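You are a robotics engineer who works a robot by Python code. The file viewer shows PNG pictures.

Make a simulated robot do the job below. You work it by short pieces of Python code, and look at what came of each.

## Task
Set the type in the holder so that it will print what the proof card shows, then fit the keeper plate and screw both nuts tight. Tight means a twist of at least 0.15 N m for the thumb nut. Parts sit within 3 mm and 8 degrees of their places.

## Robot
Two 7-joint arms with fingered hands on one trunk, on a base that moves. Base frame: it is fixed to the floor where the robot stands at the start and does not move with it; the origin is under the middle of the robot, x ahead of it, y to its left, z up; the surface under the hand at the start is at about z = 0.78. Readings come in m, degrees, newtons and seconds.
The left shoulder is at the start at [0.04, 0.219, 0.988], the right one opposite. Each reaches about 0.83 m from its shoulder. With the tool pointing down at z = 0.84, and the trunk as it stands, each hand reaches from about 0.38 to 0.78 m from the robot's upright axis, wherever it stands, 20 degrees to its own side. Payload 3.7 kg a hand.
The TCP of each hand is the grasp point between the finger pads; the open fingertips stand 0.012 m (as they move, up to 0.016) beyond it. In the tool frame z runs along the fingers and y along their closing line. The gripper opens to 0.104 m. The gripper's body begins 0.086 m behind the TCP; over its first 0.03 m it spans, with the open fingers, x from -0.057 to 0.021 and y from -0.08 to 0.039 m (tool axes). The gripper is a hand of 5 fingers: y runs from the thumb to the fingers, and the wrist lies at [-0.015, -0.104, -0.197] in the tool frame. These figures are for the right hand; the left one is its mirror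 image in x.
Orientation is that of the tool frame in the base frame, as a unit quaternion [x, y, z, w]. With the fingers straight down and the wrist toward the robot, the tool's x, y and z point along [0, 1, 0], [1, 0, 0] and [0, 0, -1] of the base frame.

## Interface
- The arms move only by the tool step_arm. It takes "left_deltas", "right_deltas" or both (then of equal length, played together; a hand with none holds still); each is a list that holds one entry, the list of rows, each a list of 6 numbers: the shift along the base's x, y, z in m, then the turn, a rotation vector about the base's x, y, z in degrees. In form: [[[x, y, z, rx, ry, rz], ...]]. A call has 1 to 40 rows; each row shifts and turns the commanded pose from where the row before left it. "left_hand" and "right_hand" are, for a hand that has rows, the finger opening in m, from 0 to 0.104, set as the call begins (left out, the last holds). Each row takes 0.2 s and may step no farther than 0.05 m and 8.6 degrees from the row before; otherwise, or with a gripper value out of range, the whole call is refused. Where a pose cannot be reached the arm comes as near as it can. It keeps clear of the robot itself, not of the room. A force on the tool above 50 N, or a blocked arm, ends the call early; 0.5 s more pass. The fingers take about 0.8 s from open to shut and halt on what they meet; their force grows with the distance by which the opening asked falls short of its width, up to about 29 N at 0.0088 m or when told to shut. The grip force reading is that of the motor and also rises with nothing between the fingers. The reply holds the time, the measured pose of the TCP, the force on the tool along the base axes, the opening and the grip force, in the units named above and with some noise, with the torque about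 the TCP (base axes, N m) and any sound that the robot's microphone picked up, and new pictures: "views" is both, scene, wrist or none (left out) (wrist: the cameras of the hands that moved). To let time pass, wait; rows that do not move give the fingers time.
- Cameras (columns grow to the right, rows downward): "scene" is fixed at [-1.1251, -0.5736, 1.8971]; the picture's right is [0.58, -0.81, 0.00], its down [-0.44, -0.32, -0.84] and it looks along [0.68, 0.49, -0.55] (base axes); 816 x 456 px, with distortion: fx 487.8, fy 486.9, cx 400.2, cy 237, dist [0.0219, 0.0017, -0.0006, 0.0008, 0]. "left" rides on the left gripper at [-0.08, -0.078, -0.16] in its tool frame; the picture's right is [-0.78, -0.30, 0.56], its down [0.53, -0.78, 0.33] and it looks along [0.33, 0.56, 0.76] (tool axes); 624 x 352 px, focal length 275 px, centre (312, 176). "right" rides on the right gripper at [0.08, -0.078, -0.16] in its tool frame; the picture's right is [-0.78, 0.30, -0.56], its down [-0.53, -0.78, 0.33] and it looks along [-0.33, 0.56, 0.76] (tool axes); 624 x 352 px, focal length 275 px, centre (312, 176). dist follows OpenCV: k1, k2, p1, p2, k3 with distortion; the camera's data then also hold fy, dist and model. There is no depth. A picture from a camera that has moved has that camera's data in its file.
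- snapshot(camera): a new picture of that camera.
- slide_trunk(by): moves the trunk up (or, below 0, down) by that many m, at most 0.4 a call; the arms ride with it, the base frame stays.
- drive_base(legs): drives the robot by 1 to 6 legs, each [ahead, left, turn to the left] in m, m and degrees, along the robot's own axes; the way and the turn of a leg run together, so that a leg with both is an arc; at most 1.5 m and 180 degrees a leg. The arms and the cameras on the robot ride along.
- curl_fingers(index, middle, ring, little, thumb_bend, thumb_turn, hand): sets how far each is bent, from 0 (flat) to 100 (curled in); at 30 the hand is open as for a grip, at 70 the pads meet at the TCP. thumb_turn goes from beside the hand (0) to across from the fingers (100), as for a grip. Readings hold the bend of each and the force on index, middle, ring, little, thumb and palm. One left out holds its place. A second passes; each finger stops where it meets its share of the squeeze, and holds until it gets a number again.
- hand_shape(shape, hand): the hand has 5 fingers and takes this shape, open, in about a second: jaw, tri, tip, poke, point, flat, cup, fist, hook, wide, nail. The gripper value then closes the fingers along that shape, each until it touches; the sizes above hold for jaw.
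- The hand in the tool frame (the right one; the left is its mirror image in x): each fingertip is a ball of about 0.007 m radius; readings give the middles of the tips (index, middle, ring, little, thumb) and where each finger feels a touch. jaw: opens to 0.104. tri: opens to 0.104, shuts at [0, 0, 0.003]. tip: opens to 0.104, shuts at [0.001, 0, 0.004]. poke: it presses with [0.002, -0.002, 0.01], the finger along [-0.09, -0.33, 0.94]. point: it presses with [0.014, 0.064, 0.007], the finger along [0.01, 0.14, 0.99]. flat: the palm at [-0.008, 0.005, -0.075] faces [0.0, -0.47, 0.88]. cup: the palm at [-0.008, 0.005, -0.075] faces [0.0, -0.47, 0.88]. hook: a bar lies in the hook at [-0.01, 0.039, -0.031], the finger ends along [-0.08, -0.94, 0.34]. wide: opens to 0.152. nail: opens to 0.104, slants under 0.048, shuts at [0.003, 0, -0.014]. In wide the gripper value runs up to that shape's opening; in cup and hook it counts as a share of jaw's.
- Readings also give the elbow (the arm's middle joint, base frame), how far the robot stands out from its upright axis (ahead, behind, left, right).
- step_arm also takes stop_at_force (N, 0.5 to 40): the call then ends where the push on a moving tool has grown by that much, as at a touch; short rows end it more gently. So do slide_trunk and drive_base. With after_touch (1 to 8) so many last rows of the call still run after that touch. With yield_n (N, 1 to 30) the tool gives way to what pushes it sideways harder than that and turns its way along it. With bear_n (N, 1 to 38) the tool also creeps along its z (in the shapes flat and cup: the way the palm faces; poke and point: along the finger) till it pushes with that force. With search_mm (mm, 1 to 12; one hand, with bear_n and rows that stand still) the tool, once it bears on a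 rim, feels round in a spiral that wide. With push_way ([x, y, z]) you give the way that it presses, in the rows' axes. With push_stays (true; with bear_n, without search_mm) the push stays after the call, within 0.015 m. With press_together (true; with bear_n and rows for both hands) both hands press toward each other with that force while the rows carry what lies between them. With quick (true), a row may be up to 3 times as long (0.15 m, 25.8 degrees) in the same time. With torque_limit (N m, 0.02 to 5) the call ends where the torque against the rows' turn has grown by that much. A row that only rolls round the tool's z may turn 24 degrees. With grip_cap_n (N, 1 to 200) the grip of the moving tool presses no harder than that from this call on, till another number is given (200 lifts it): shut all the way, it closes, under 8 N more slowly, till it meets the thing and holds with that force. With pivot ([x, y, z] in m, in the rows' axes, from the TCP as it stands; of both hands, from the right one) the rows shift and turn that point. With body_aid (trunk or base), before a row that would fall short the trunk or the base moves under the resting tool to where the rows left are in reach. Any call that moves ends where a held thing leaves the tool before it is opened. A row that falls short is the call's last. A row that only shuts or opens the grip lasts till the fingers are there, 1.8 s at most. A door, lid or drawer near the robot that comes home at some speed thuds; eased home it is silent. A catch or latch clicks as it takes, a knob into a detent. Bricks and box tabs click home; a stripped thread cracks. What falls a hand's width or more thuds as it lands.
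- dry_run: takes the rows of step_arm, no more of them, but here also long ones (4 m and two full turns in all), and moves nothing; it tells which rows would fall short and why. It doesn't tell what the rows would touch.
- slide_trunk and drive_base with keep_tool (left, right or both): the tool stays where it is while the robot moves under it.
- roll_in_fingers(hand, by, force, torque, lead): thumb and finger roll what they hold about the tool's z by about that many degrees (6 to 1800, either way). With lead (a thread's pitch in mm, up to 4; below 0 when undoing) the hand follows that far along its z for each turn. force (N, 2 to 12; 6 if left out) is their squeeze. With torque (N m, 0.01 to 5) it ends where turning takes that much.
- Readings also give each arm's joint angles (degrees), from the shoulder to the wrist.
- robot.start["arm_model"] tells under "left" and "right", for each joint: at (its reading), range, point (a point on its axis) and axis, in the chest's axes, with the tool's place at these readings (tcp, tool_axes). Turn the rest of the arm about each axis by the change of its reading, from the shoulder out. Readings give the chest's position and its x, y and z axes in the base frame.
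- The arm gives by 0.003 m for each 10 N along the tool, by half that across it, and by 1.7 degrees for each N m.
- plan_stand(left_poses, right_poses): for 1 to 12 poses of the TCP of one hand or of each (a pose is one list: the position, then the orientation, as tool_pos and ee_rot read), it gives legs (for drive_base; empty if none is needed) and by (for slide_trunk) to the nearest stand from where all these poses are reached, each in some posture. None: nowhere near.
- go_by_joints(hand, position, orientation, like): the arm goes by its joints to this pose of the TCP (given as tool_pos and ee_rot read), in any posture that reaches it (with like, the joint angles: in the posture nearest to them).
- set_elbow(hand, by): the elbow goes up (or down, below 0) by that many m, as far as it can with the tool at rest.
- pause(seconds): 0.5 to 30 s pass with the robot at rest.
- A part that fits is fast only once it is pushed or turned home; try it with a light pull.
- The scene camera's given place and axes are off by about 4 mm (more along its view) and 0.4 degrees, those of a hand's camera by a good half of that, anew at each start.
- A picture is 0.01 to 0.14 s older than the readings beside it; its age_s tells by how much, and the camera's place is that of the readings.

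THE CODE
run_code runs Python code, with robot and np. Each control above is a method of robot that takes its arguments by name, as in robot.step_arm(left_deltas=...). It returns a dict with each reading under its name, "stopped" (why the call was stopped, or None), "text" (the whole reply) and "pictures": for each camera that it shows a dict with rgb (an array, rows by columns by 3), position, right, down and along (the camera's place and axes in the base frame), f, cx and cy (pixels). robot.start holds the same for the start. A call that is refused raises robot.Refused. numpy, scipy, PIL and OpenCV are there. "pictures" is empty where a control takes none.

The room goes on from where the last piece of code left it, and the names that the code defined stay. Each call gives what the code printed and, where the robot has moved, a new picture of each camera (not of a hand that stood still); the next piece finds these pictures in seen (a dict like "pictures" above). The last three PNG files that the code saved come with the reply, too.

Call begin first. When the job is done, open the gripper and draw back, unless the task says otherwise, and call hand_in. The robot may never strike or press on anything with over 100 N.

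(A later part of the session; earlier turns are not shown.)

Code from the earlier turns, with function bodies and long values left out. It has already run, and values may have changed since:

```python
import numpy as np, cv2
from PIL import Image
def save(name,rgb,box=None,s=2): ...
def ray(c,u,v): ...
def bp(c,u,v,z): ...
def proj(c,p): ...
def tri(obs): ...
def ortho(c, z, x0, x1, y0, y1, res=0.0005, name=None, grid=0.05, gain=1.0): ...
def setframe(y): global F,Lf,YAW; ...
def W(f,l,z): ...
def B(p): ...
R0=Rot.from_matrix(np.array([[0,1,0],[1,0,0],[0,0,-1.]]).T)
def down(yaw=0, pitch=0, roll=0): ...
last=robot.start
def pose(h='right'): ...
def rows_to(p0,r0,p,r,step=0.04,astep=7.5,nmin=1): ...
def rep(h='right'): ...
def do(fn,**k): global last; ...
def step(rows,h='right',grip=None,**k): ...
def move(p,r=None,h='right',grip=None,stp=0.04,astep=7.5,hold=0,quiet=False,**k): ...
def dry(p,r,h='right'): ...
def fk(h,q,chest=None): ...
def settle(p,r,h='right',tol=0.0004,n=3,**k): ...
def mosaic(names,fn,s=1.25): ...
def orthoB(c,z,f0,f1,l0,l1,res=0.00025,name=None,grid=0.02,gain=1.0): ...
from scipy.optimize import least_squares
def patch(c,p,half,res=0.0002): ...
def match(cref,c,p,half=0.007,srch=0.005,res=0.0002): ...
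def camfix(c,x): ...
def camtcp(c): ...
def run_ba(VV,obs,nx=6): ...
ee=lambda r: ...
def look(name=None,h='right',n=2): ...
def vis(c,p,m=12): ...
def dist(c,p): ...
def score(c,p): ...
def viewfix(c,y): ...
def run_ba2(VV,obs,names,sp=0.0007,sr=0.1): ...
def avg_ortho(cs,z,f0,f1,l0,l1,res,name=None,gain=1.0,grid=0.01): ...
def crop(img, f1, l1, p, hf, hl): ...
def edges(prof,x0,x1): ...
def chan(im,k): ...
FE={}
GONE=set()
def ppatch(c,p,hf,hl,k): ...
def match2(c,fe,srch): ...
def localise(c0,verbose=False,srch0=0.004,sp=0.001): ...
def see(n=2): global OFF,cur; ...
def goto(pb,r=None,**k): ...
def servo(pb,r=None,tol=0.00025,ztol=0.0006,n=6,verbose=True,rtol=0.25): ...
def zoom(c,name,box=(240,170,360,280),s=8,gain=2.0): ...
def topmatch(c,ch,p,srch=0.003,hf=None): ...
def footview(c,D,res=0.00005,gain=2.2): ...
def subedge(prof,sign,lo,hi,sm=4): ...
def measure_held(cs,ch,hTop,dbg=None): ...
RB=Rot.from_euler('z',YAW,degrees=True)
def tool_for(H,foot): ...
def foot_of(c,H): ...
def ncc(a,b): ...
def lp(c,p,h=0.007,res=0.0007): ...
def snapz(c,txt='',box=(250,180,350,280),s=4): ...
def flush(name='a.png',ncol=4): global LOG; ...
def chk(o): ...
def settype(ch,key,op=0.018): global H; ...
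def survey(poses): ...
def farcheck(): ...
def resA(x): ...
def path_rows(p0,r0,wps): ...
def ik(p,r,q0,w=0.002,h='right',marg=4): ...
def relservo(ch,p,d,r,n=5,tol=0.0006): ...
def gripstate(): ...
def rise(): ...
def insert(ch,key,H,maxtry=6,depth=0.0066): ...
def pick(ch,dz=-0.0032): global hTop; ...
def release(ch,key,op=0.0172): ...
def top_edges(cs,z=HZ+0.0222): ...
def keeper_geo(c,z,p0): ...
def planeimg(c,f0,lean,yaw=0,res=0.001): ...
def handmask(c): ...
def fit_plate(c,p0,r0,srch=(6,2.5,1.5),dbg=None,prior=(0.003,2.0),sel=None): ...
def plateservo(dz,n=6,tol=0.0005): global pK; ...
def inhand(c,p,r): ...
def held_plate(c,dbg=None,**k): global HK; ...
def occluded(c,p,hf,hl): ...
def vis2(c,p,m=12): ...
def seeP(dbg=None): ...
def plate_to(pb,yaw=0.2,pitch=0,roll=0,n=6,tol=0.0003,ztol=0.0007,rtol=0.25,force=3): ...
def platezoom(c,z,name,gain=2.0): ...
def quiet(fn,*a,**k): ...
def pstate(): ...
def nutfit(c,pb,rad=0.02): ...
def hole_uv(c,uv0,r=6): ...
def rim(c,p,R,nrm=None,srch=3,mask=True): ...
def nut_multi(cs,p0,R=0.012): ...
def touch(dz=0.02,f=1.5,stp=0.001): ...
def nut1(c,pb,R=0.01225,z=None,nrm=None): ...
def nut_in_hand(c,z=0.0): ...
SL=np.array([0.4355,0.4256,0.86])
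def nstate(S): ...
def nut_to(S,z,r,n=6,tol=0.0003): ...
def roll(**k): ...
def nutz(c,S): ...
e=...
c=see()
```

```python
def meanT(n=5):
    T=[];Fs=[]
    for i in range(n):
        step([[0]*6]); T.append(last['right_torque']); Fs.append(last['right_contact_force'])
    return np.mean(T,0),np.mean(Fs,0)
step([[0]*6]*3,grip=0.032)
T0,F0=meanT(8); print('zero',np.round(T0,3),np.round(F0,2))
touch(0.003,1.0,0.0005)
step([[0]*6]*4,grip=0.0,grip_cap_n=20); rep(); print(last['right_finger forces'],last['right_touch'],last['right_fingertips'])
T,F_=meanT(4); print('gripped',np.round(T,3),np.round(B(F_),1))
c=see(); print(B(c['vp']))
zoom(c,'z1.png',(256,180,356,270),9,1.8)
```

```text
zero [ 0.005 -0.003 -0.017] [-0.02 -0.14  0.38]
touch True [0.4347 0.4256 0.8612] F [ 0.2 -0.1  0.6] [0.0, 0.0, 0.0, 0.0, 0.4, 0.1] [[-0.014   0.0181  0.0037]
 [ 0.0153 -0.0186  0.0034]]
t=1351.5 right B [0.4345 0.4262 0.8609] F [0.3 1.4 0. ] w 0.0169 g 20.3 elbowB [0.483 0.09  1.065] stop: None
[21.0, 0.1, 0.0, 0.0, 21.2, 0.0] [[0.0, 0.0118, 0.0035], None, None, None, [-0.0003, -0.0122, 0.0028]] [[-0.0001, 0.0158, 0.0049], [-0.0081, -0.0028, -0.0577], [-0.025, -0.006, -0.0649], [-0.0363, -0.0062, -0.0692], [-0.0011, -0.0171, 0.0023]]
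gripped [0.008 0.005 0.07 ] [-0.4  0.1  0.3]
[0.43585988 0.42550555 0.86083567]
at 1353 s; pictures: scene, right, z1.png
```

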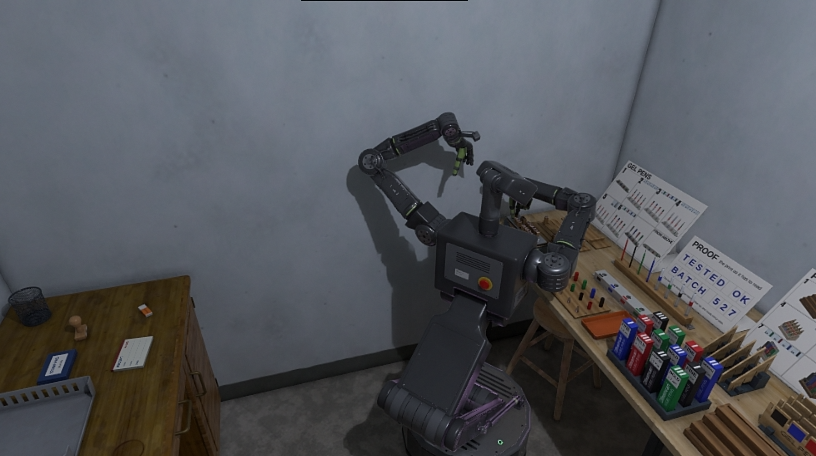

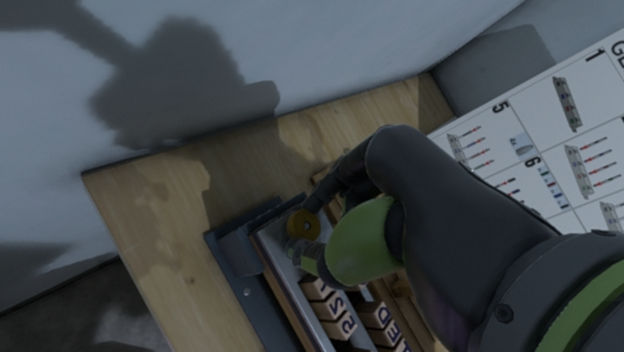

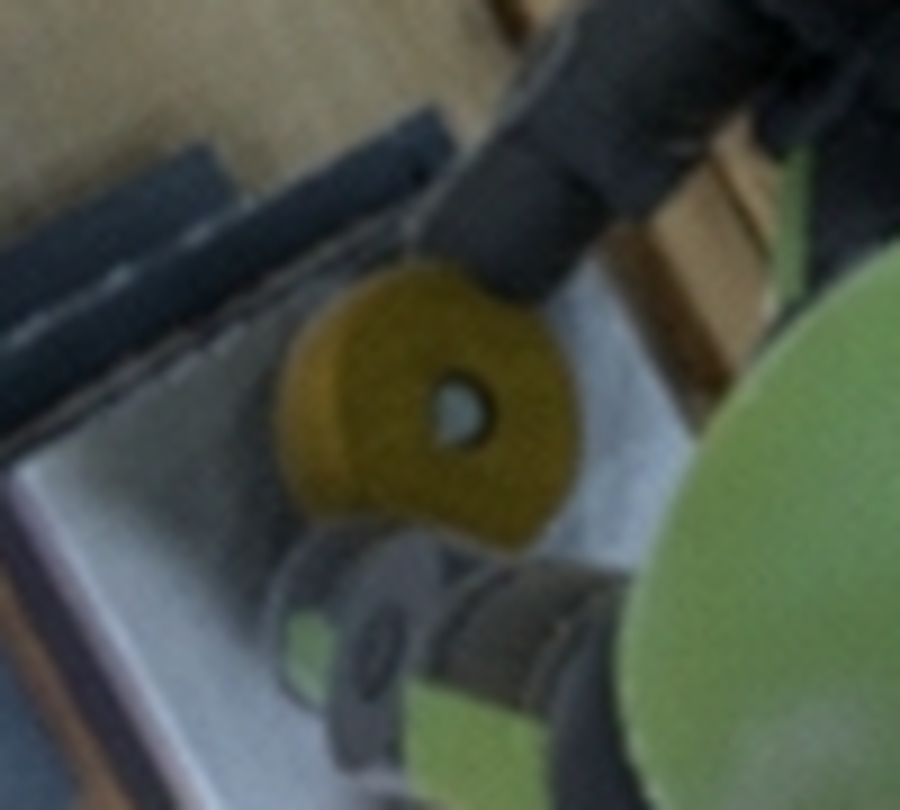

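```python
def yawnow(): return (RB.inv()*pose()[1]*R0.inv()).as_euler('ZYX',degrees=True)[0]
def twist(T0,target=0.24,maxdeg=30,d=2):
    tot=0
    while tot<maxdeg:
        step([[0,0,0,0,0,-d]]); tot+=d
        T,F_=meanT(3); tz=T[2]-T0[2]
        print(tot,'yaw %.1f'%yawnow(),'Tz %.3f'%tz,np.round(T[:2],2),'F',np.round(B(F_),1),last['right_finger forces'][0],last['right_finger forces'][4],last['right_fingertips'][0],last['right_fingertips'][4],last.get('heard'),last['stopped'])
        if tz>=target or last['stopped'] or last['right_finger forces'][0]<3: break
    return tz
twist(T0)
c=see(); zoom(c,'z1.png',(256,180,356,270),9,1.8)
```

```text
2 yaw 31.3 Tz 0.134 [-0.    0.01] F [-0.1  0.1 -0.4] 20.4 21.3 [0.0004, 0.0165, 0.0041] [-0.0007, -0.0165, 0.004] None None
4 yaw 29.1 Tz 0.151 [ 0.01 -0.  ] F [ 1.4 -0.4  0.2] 21.6 21.0 [0.0004, 0.0165, 0.0041] [0.0003, -0.0173, 0.0034] None None
6 yaw 27.6 Tz 0.218 [-0. -0.] F [0.3 2.3 0.1] 22.5 21.1 [0.0004, 0.0165, 0.0041] [-0.0005, -0.0173, 0.0039] None None
8 yaw 25.0 Tz -0.003 [ 0.   -0.02] F [ 2.6 15.5  0.1] 15.1 14.6 [0.0025, 0.0115, 0.0035] [0.0134, 0.004, -0.0028] None None
10 yaw 22.9 Tz 0.021 [ 0.   -0.02] F [ 3.3 15.5 -0. ] 15.3 13.8 [0.0025, 0.0115, 0.0035] [0.0134, 0.004, -0.0028] None None
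12 yaw 21.0 Tz 0.031 [-0.01 -0.06] F [ 3.  15.7  0.2] 15.2 14.1 [0.0025, 0.0115, 0.0035] [0.0138, 0.0015, -0.0037] None None
14 yaw 19.0 Tz 0.027 [ 0.01 -0.03] F [ 4.  15.3  0. ] 15.3 13.0 [0.0025, 0.0115, 0.0035] [0.013, 0.0017, -0.0029] None None
16 yaw 16.8 Tz 0.077 [ 0.01 -0.03] F [ 5.7 18.5  0.3] 17.0 11.3 [0.0022, 0.0097, 0.0022] [0.0117, 0.006, -0.0045] None None
18 yaw 15.2 Tz 0.084 [-0.01 -0.02] F [ 5.9 18.8  0.5] 17.6 11.0 [0.0022, 0.0097, 0.0022] [0.0117, 0.006, -0.0045] None None
20 yaw 13.1 Tz 0.088 [-0.02 -0.04] F [ 6.4 19.1 -0.5] 18.3 10.9 [0.0022, 0.0097, 0.0022] [0.0117, 0.006, -0.0045] None None
22 yaw 11.0 Tz 0.084 [ 0.02 -0.05] F [10.8 18.9  0.1] 24.0 0.1 [0.0009, 0.0072, 0.0029] [0.0106, 0.0066, -0.004] None None
24 yaw 8.8 Tz 0.081 [-0.01 -0.05] F [ 9.4 17.8 -0.3] 23.7 0.0 [0.0009, 0.0072, 0.0029] [0.0106, 0.0071, -0.0036] None None
26 yaw 6.8 Tz 0.098 [ 0.02 -0.04] F [ 9.9 15.9  0.2] 23.6 0.0 [0.0009, 0.0072, 0.0029] [0.0099, 0.0073, -0.0034] None None
28 yaw 5.1 Tz 0.091 [-0.   -0.04] F [11.1 15.3  0.3] 24.6 0.0 [0.0009, 0.0072, 0.0029] [0.0099, 0.0073, -0.0034] None None
30 yaw 2.9 Tz 0.104 [ 0.01 -0.06] F [10.9 15.6  0.4] 25.4 0.0 [0.0009, 0.0072, 0.0029] [0.0099, 0.0073, -0.0034] None None
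at 1376 s; pictures: scene, right, z1.png
```

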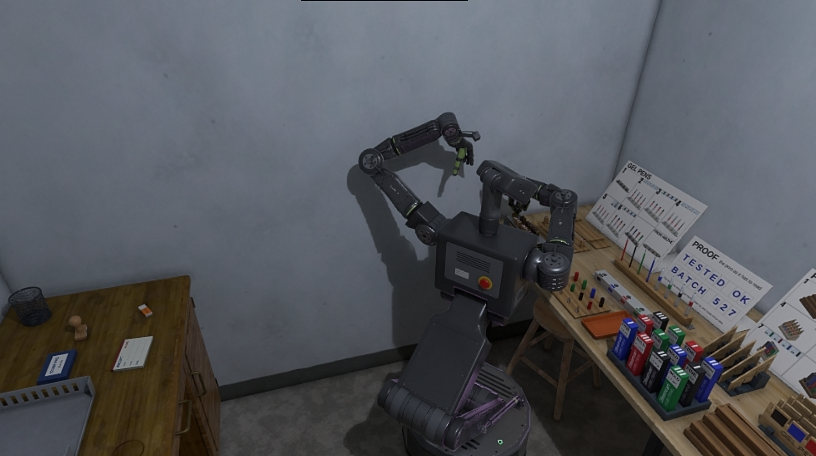

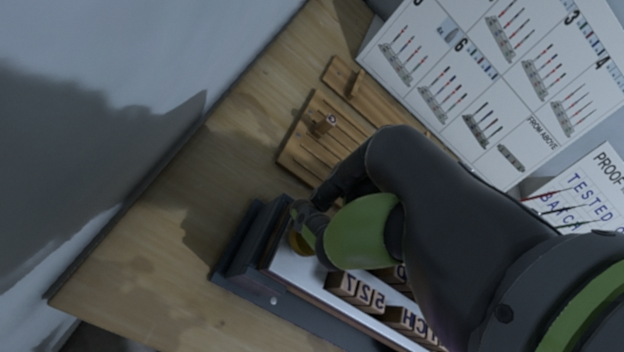

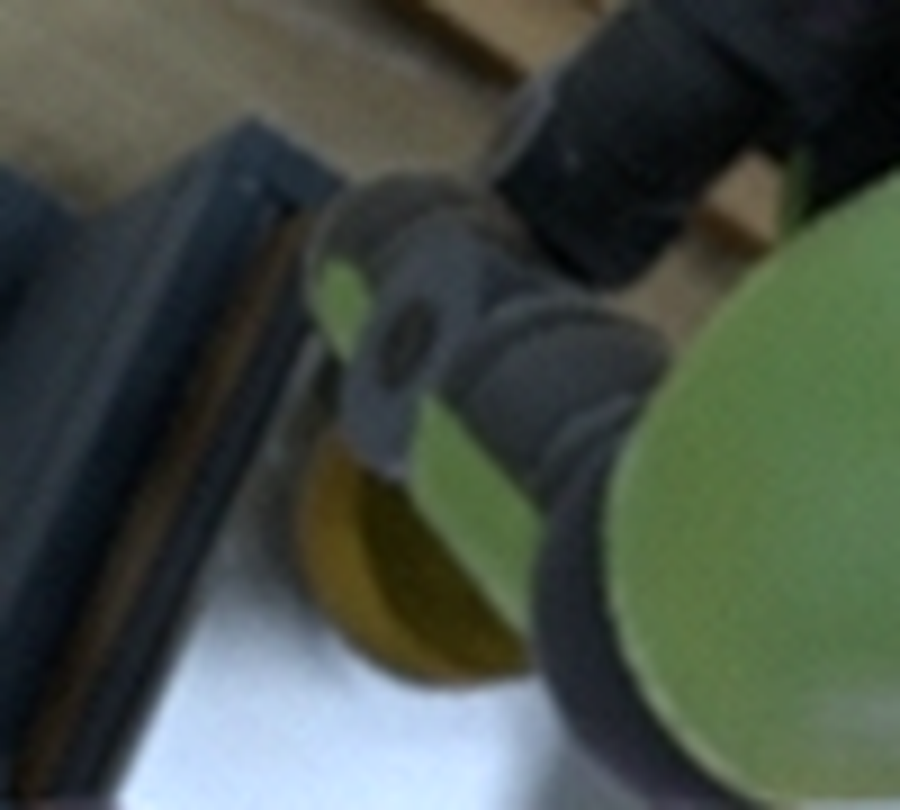

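```python
step([[0]*6]*3,grip=0.014,grip_cap_n=3); rep(); print(last['right_finger forces'],last['right_fingertips'],last['right_touch'])
step([[0,0,0.002,0,0,0]]*3,grip=0.03); rep(); print(last['right_finger forces'],last['right_fingertips'],last['right_touch'])
step([[0,0,0.004,0,0,0]]*3,grip=0.036); rep(); print(last['right_finger forces'],last['right_fingertips'],last['right_touch'])
goto((0.4355,0.4256,0.89),down(25),stop_at_force=4); rep()
c=see(); zoom(c,'z1.png',(236,180,356,290),8,1.8); print(last.get('heard'))
```

```text
t=1378.7 right B [0.4481 0.4384 0.8671] F [13.2 13.8  4.4] w 0.0116 g 0.0 elbowB [0.436 0.129 1.068] stop: None
[0.1, 0.0, 0.0, 0.0, 18.6, 0.1] [[0.0014, 0.0138, 0.0038], [-0.0088, -0.0042, -0.0468], [-0.0246, -0.0071, -0.0563], [-0.0365, -0.008, -0.061], [0.0059, -0.0058, 0.001]] [None, None, None, None, [0.002, -0.0117, 0.0055]]
t=1379.8 right B [0.4317 0.4249 0.8706] F [-1.8  0.5  2.4] w 0.0579 g 0.1 elbowB [0.44  0.131 1.071] stop: None
[2.8, 0.0, 0.0, 0.0, 0.0, 0.0] [[-0.0003, 0.0204, 0.0042], [-0.0088, -0.0042, -0.0468], [-0.0247, -0.0073, -0.0545], [-0.0365, -0.008, -0.061], [-0.0124, -0.046, 0.0017]] [[0.003, 0.0228, 0.0126], None, None, None, None]
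t=1380.9 right B [0.4333 0.4258 0.8816] F [-0.4  0.8 -0.9] w 0.0396 g 1.1 elbowB [0.436 0.131 1.076] stop: None
[0.1, 0.1, 0.0, 0.0, 0.0, 0.1] [[0.0002, 0.0229, 0.0035], [-0.0088, -0.0042, -0.0468], [-0.0247, -0.0073, -0.0545], [-0.0357, -0.0086, -0.0617], [-0.0003, -0.0299, 0.0035]] [[0.003, 0.0228, 0.0126], None, None, None, None]
t=1381.9 right B [0.436  0.4272 0.8912] F [ 0.6 -0.1  0.3] w 0.037 g 0.1 elbowB [0.469 0.1   1.078] stop: None
None
at 1382 s; pictures: scene, right, z1.png
```

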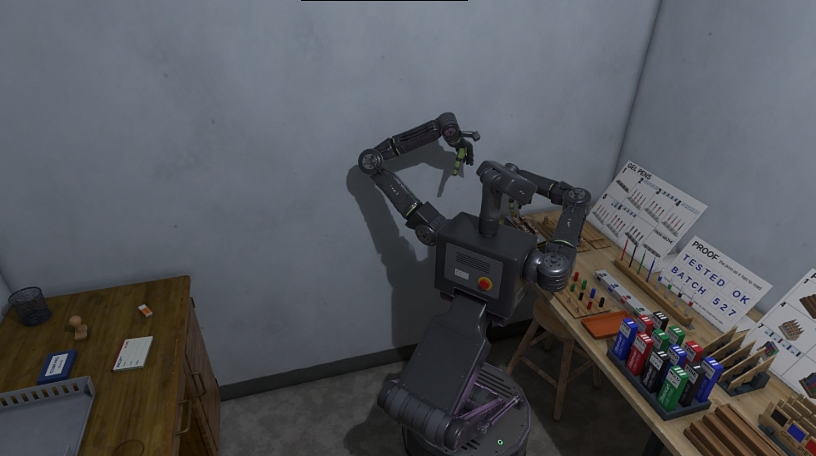

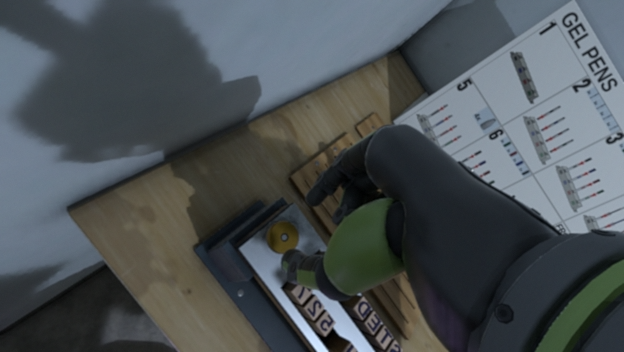

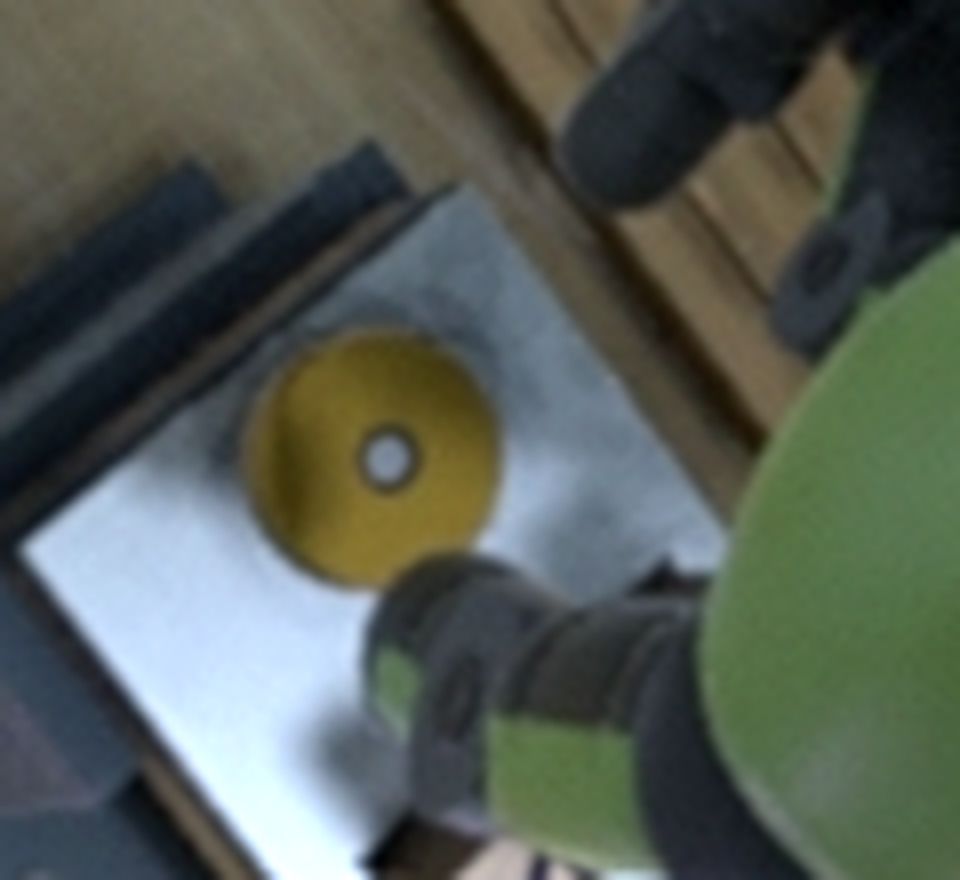

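```python
print(c['n'],c.get('err'),np.round(B(c['vp'])-B(c['tp']),4))
do(robot.hand_shape,shape='tri',hand='right')
step([[0]*6]*3,grip=0.034); print(last['right_fingertips'])
R1=down(30)
def centre(S,z,r,off=(0,0),n=5,tol=0.0005):
    for i in range(n):
        c=see(); e=np.array([S[0],S[1],z])-B(c['vp']+c['vr'].apply([off[0],off[1],0])); rv=(r*c['vr'].inv()).as_rotvec(degrees=True)
        print('  centre',np.round(e*1000,1),np.round(rv,1),c['n'])
        if np.abs(e[:2]).max()<tol and abs(e[2])<0.001 and np.linalg.norm(rv)<0.8: break
        if i<n-1: step([np.r_[W(e[0],e[1],np.clip(e[2],-0.012,0.012)),rv if np.linalg.norm(rv)>0.4 else rv*0]],stop_at_force=2)
    return c
c=centre(SL,0.876,R1,off=(-0.001,0))
zoom(c,'z1.png',(236,180,356,290),8,1.8)
```

```text
4 0.15074270338297285 [ 0.0014 -0.0013 -0.0008]
[[0.0082, 0.0234, 0.0045], [-0.0088, 0.0244, 0.0038], [-0.0247, -0.0073, -0.0545], [-0.0357, -0.0086, -0.0617], [0.0002, -0.0247, 0.0029]]
  centre [ -1.6   1.1 -14.1] [-0.  -0.3  5.4] 4
  centre [ 0.4  0.9 -0.8] [-0.1  0.1 -0.4] 3
  centre [ 0.3 -0.5 -1.1] [ 0.3 -0.4  0.2] 2
  centre [-0.2 -0.6 -0.1] [-0.   0.   0.1] 3
  centre [-0.3 -0.6 -0.4] [-0.   0.1  0.1] 3
at 1390 s; pictures: scene, right, z1.png
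```

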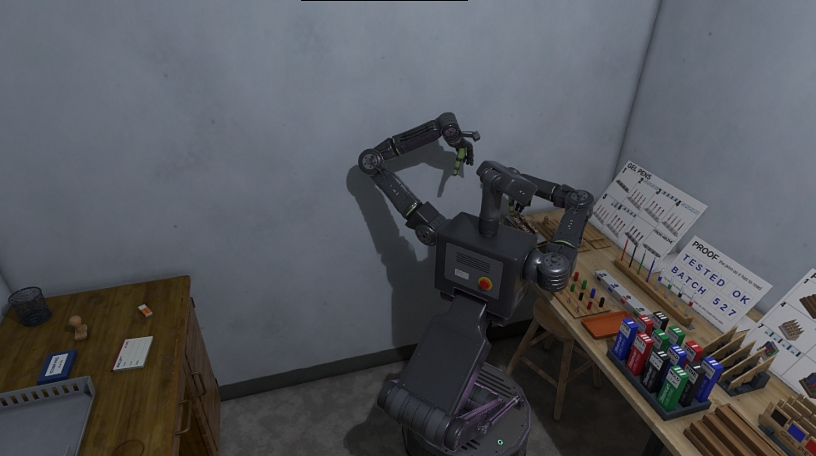

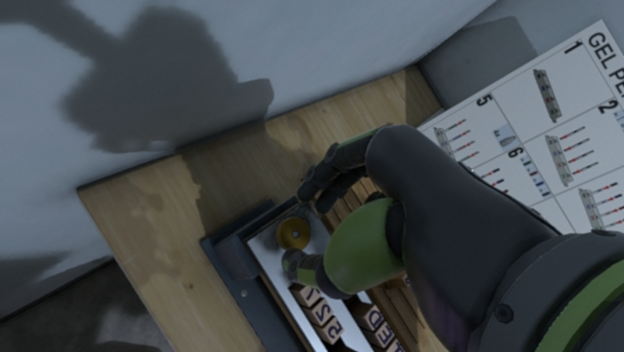

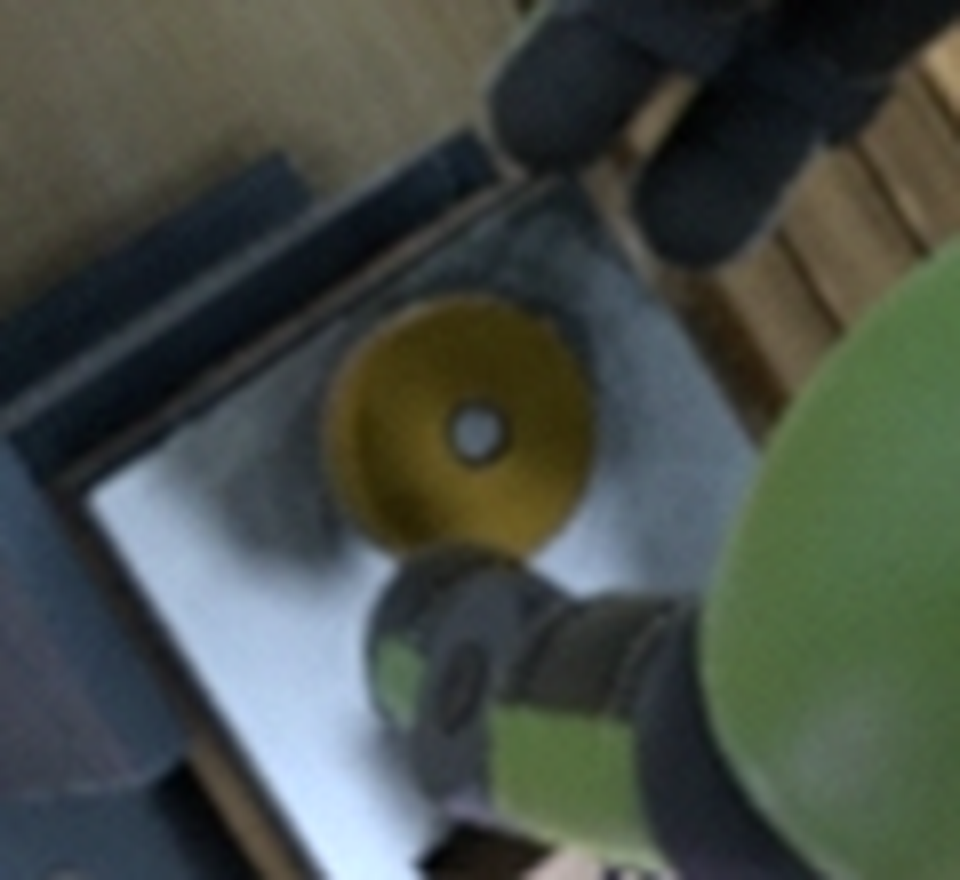

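```python
def studrel(c,S):
    uv=proj(c,W(S[0],S[1],0.86)); im=cv2.GaussianBlur(c['rgb'][...,2].astype(np.float32),(0,0),0.8)
    u0,v0=int(round(uv[0])),int(round(uv[1])); r=5; s=im[v0-r:v0+r+1,u0-r:u0+r+1]; j,i=np.unravel_index(np.argmax(s),s.shape); u0+=i-r; v0+=j-r
    r=4; s=im[v0-r:v0+r+1,u0-r:u0+r+1]; w=np.clip(s-(s.max()+s.min())/2,0,None); yy,xx=np.mgrid[-r:r+1,-r:r+1]
    uv=np.array([u0+(w*xx).sum()/w.sum(),v0+(w*yy).sum()/w.sum()]); p=bp(c,*uv,0.86)
    return c['vr'].inv().apply(p-c['vp']),B(p)
print(studrel(c,SL))
def settle(S,z,off=(0.0003,0),n=3):
    for i in range(n):
        c=see(); h,p=studrel(c,S); d=c['vr'].apply([h[0]-off[0],h[1]-off[1],0]); dz=z-c['vp'][2]; print('  rel',np.round(h*1000,1),np.round(p,4),c['n'])
        if np.abs(d).max()<0.0005 and abs(dz)<0.001: break
        step([[d[0],d[1],np.clip(dz,-0.008,0.008),0,0,0]],stop_at_force=2)
        if last['stopped']: print('stopped'); break
settle(SL,0.8635,n=5)
T0,F0=meanT(10); print('zero',np.round(T0,3),np.round(F0,2))
touch(0.005,1.0,0.0005)
c=see(); print(studrel(c,SL))
step([[0]*6]*4,grip=0.0,grip_cap_n=20); rep(); print(last['right_finger forces'],last['right_touch'],last['right_fingertips'])
T,F_=meanT(4); print('gripped',np.round(T-T0,3),np.round(B(F_),1))
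c=see(); zoom(c,'z1.png',(256,180,356,270),9,1.8)
```

```text
(array([-0.00138253, -0.00326218,  0.01635629]), array([0.43311961, 0.42422628, 0.86      ]))
  rel [-1.4 -3.2 16.4] [0.4331 0.4243 0.86  ] 3
stopped
zero [-0.013 -0.015 -0.001] [-0.02  0.07  0.44]
touch True [0.4324 0.4263 0.8719] F [ 0.   0.1 -0. ] [0.0, 0.3, 0.1, 0.0, 0.0, 0.1] [[-0.008   0.0235  0.0045]
 [ 0.0154 -0.0193  0.0029]]
(array([-0.00035291, -0.00049025,  0.01262607]), array([0.43334086, 0.42450775, 0.86      ]))
t=1399.7 right B [0.4328 0.4266 0.8724] F [ 1.2 -0.3  3.2] w 0.0118 g 20.4 elbowB [0.478 0.096 1.075] stop: None
[8.0, 5.9, 0.0, 0.0, 16.1, 0.1] [[0.0062, 0.0065, 0.0047], [-0.0059, 0.0054, 0.0095], None, None, [0.0009, -0.0147, 0.0102]] [[0.0081, 0.0117, 0.0048], [-0.0094, 0.0073, 0.0029], [-0.025, -0.007, -0.062], [-0.036, -0.0065, -0.0682], [-0.0002, -0.0132, 0.0019]]
gripped [-0.042  0.075 -0.009] [ 3.5 -1.3  3.2]
at 1402 s; pictures: scene, right, z1.png
```

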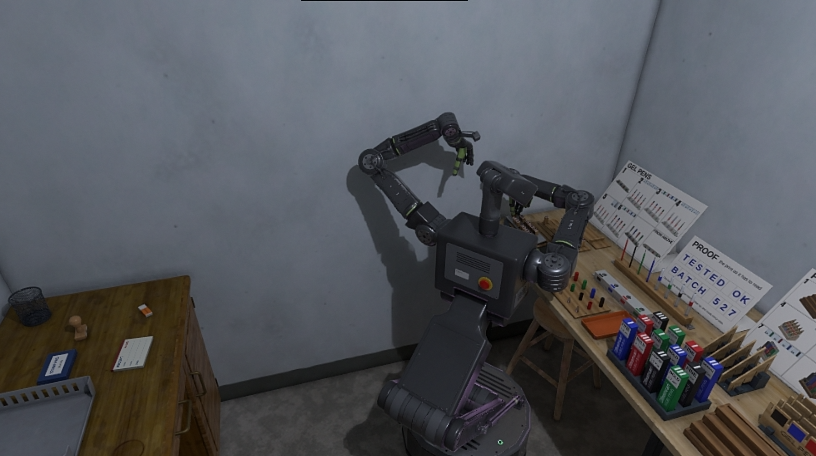

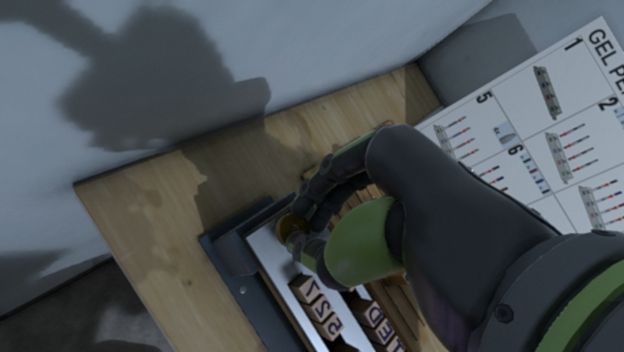

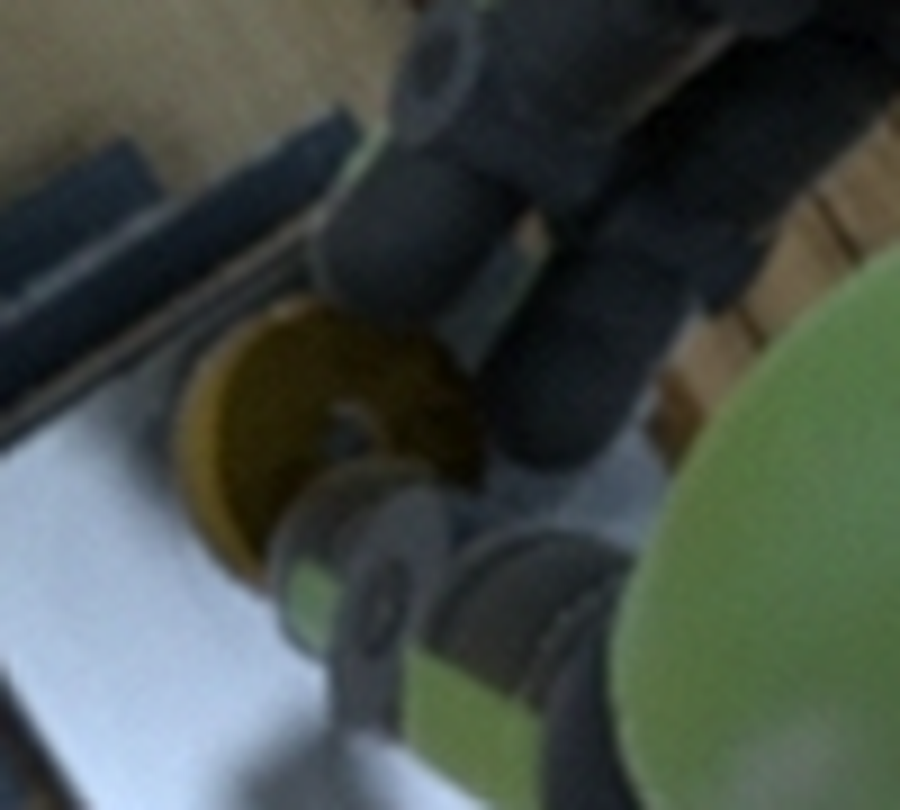

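```python
step([[0]*6]*3,grip=0.034,grip_cap_n=7); rep()
step([[0,0,0.008,0,0,0]]*3,stop_at_force=4); rep()
do(robot.hand_shape,shape='tip',hand='right')
goto((0.45,0.36,0.90),down(0),grip=0.04,stop_at_force=4); rep()
ca=see(); print(ca['n'],ca.get('err'),np.round(B(ca['vp'])-B(ca['tp']),4))
orthoB(ca,0.8498,0.39,0.48,0.33,0.46,0.0001,'pz.png',grid=0.01,gain=1.5)
uv=proj(ca,W(0.4355,0.4253,0.85)); zoom(ca,'z1.png',(int(uv[0])-80,int(uv[1])-60,int(uv[0])+80,int(uv[1])+90),7,1.6)
```

```text
t=1404.0 right B [0.4349 0.4244 0.874 ] F [-0.   0.4  0.2] w 0.0348 g 0.0 elbowB [0.479 0.095 1.07 ] stop: None
t=1405.4 right B [0.4319 0.4262 0.8942] F [-0.8  0.2 -0.7] w 0.0345 g 0.0 elbowB [0.471 0.093 1.085] stop: None
t=1409.4 right B [0.4503 0.363  0.8994] F [-0.8 -0.3 -0.9] w 0.0395 g 0.0 elbowB [0.473 0.082 1.103] stop: None
8 0.41280239057827295 [ 0.0009 -0.0022 -0.0009]
at 1410 s; pictures: scene, right, pz.png, z1.png
```

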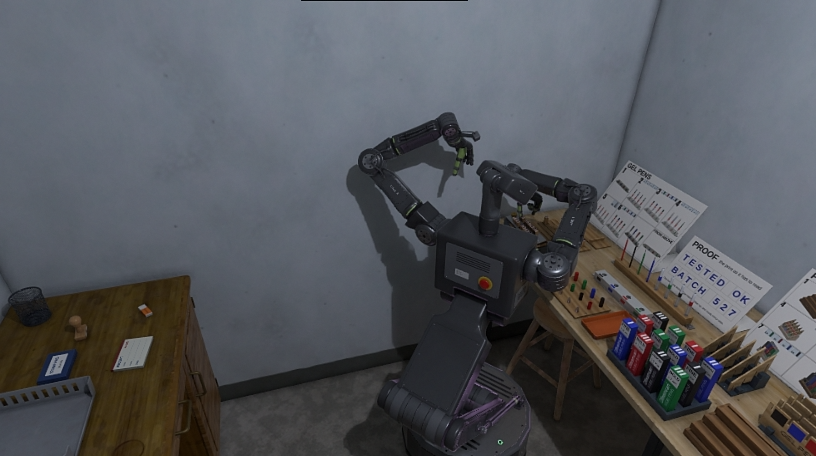

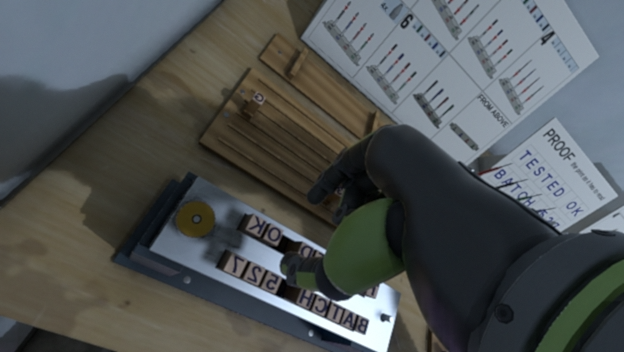

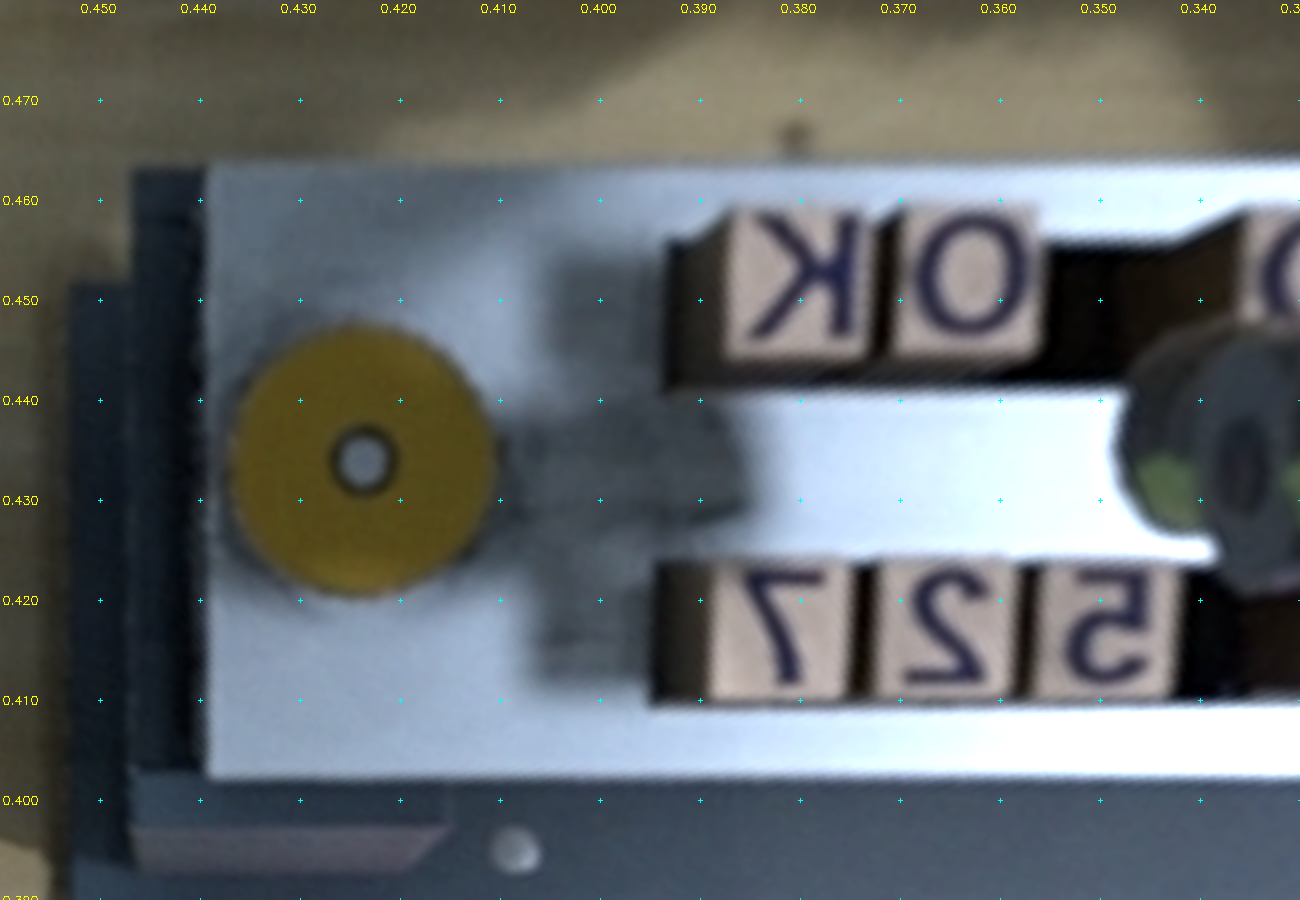

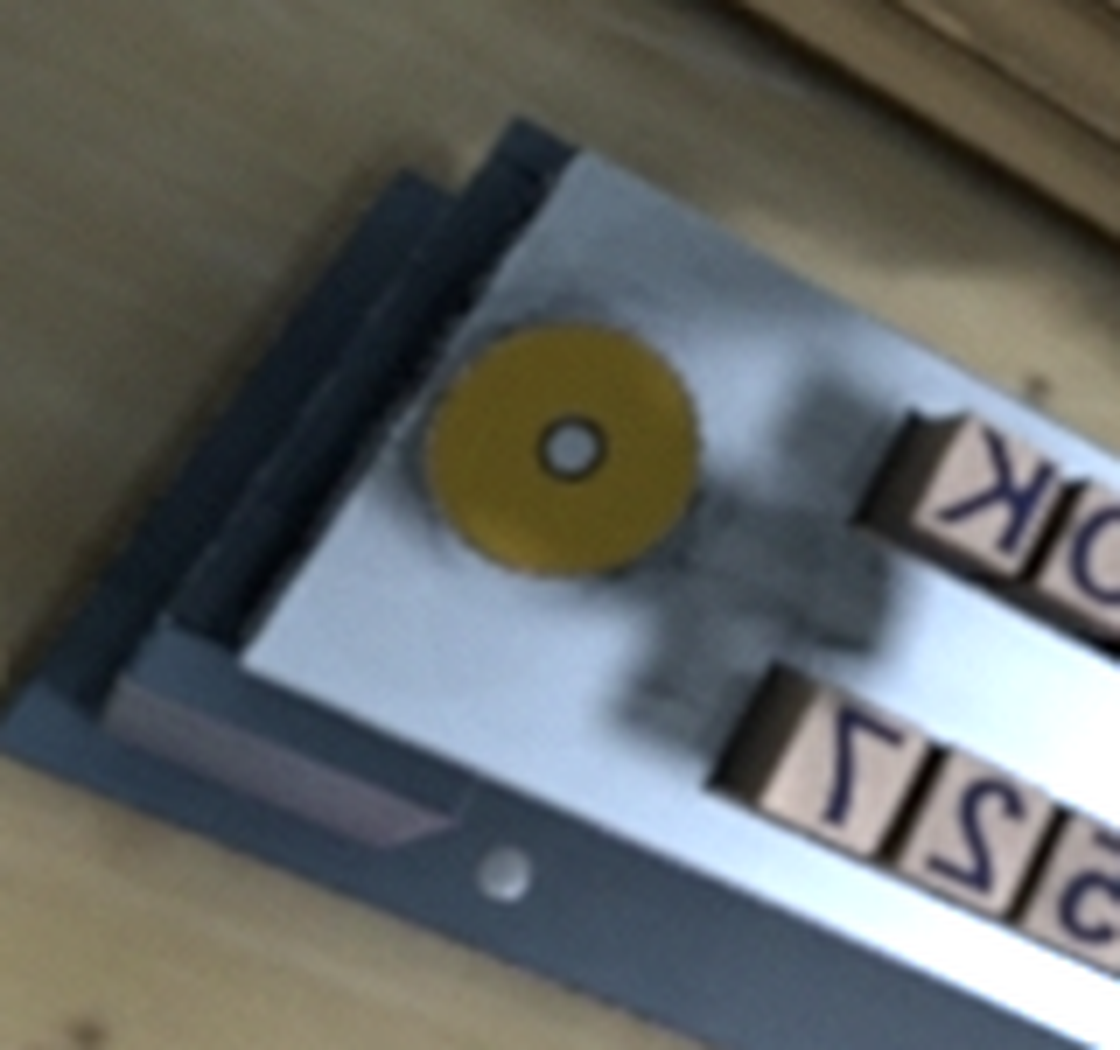

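```python
print(sorted(FE.keys())); print(sorted(GONE))
GONE0=set(GONE)
for k,fe in FE.items():
    if k not in GONE: print(k,np.round(fe['p'],4),fe['k'])
```

```text
['2', '3', '5', 'A', 'B', 'C', 'D', 'E', 'G', 'H', 'K', 'LINE', 'O', 'P', 'R', 'T', 'TOP', 'e', 'far0', 'far1', 'far2', 'far3', 'far4', 'far5', 'far6', 'far7', 'far8', 'far9', 'near0', 'near1', 'near2', 'near3', 'near4', 'near5', 'near6', 'near7', 'near8', 'near9', 'p00', 'p01', 'p02', 'p03', 'p04', 'p05', 'p07', 'p08', 'p10', 'p11', 'p12', 'p13', 'p14', 'p16', 'p17', 'p18', 't', 'triL', 'triR', 'u', 'x0', 'x1', 'x12', 'x13', 'x14', 'x15', 'x16', 'x18', 'x19', 'x21', 'x22', 'x23', 'x24', 'x27', 'x28', 'x29', 'x3', 'x31', 'x6', 'x7', 'x8', 'x9', 'yk1', 'yk2', 'yk3', 'yscrR', 'yst']
['2', '5', '7', 'A', 'B', 'C', 'D', 'E', 'H', 'K', 'O', 'S', 'T', 'e', 't', 'u', 'x0', 'x1', 'x12', 'x13', 'x15', 'x18', 'x22', 'x23', 'x27', 'x28', 'x29']
G [0.5954 0.4307 0.8203] g
P [0.5957 0.2949 0.8203] g
R [0.5956 0.2609 0.8203] g
3 [0.5517 0.2948 0.8203] g
triL [0.4355 0.3635 0.8458] g
triR [0.4355 0.2932 0.8458] g
TOP [0.4355 0.341  0.8458] g
LINE [0.4355 0.317  0.8458] g
far0 [0.459  0.2608 0.8458] b
near0 [0.412  0.2608 0.8458] b
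far1 [0.459  0.2758 0.8458] b
near1 [0.412  0.2758 0.8458] b
far2 [0.459  0.2908 0.8458] b
near2 [0.412  0.2908 0.8458] b
far3 [0.459  0.3058 0.8458] b
near3 [0.412  0.3058 0.8458] b
far4 [0.459  0.3208 0.8458] b
near4 [0.412  0.3208 0.8458] b
far5 [0.459  0.3358 0.8458] b
near5 [0.412  0.3358 0.8458] b
far6 [0.459  0.3508 0.8458] b
near6 [0.412  0.3508 0.8458] b
far7 [0.459  0.3658 0.8458] b
near7 [0.412  0.3658 0.8458] b
far8 [0.459  0.3808 0.8458] b
near8 [0.412  0.3808 0.8458] b
far9 [0.459  0.3958 0.8458] b
near9 [0.412  0.3958 0.8458] b
x3 [0.63   0.5199 0.7799] g
x6 [0.5508 0.4885 0.7797] g
x7 [0.5734 0.4846 0.7794] g
x8 [0.5763 0.494  0.7797] g
x9 [0.5537 0.5282 0.7795] g
x14 [0.4292 0.3936 0.8452] g
x16 [0.4992 0.3596 0.7793] g
x19 [0.4427 0.3933 0.8455] g
x21 [0.5627 0.5097 0.7791] g
x24 [0.791  0.4235 0.7847] g
x31 [0.527  0.4571 0.7851] g
p00 [0.4512 0.2679 0.8679] g
p01 [0.4497 0.2834 0.8684] g
p02 [0.4502 0.2985 0.8682] g
p03 [0.4502 0.3129 0.8686] g
p04 [0.4496 0.3285 0.8685] g
p05 [0.4498 0.3431 0.8685] g
p07 [0.4499 0.3734 0.8685] g
p08 [0.4499 0.3881 0.8686] g
p10 [0.4202 0.2678 0.8688] g
p11 [0.4207 0.2829 0.8678] g
p12 [0.421  0.2976 0.8685] g
p13 [0.4201 0.3129 0.8684] g
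p14 [0.4205 0.3278 0.8685] g
p16 [0.4203 0.3588 0.8685] g
p17 [0.4205 0.3732 0.8685] g
p18 [0.4203 0.3885 0.8684] g
yscrR [0.4025 0.2573 0.7841] g
yk1 [0.3717 0.4299 0.7786] g
yk2 [0.3565 0.3448 0.7794] g
yk3 [0.3805 0.2644 0.7789] g
yst [0.3848 0.3344 0.7799] g
at 1410 s; pictures: none, as the robot has not moved
```

```python
HOLD=[k for k in FE if k.startswith(('p0','p1','far','near','tri')) or k in('TOP','LINE','x14','x19')]
GONE|=set(HOLD)
V={}
def grab(nm):
    c=see(); V[nm]=c; print(nm,c['n'],c.get('err'),np.round(B(c['vp'])-B(c['tp']),4),np.round(B(c['position']),3)); 
    Image.fromarray(cv2.resize(np.clip(c['rgb'][:,:420]*1.6,0,255).astype(np.uint8),None,fx=3,fy=3,interpolation=cv2.INTER_CUBIC)).save(nm+'.png'); return c
grab('a')
goto((0.44,0.26,0.92),down(0),stop_at_force=4); grab('b')
goto((0.42,0.18,0.91),down(0,15,0),stop_at_force=4); rep(); grab('c')
```

```text
a 8 0.38032749641518937 [ 0.001  -0.0023 -0.001 ] [0.371 0.443 1.061]
b 13 0.18178341221996522 [ 0.0014 -0.0026 -0.0016] [0.359 0.343 1.085]
t=1420.0 right B [0.4169 0.1824 0.9089] F [ 0.3  0.2 -0.1] w 0.0395 g 0.1 elbowB [ 0.454 -0.012  1.219] stop: None
c 4 0.22950631062187687 [ 0.0013 -0.0035  0.0002] [0.298 0.261 1.045]
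at 1420 s; pictures: scene, right, a.png, b.png, c.png
```

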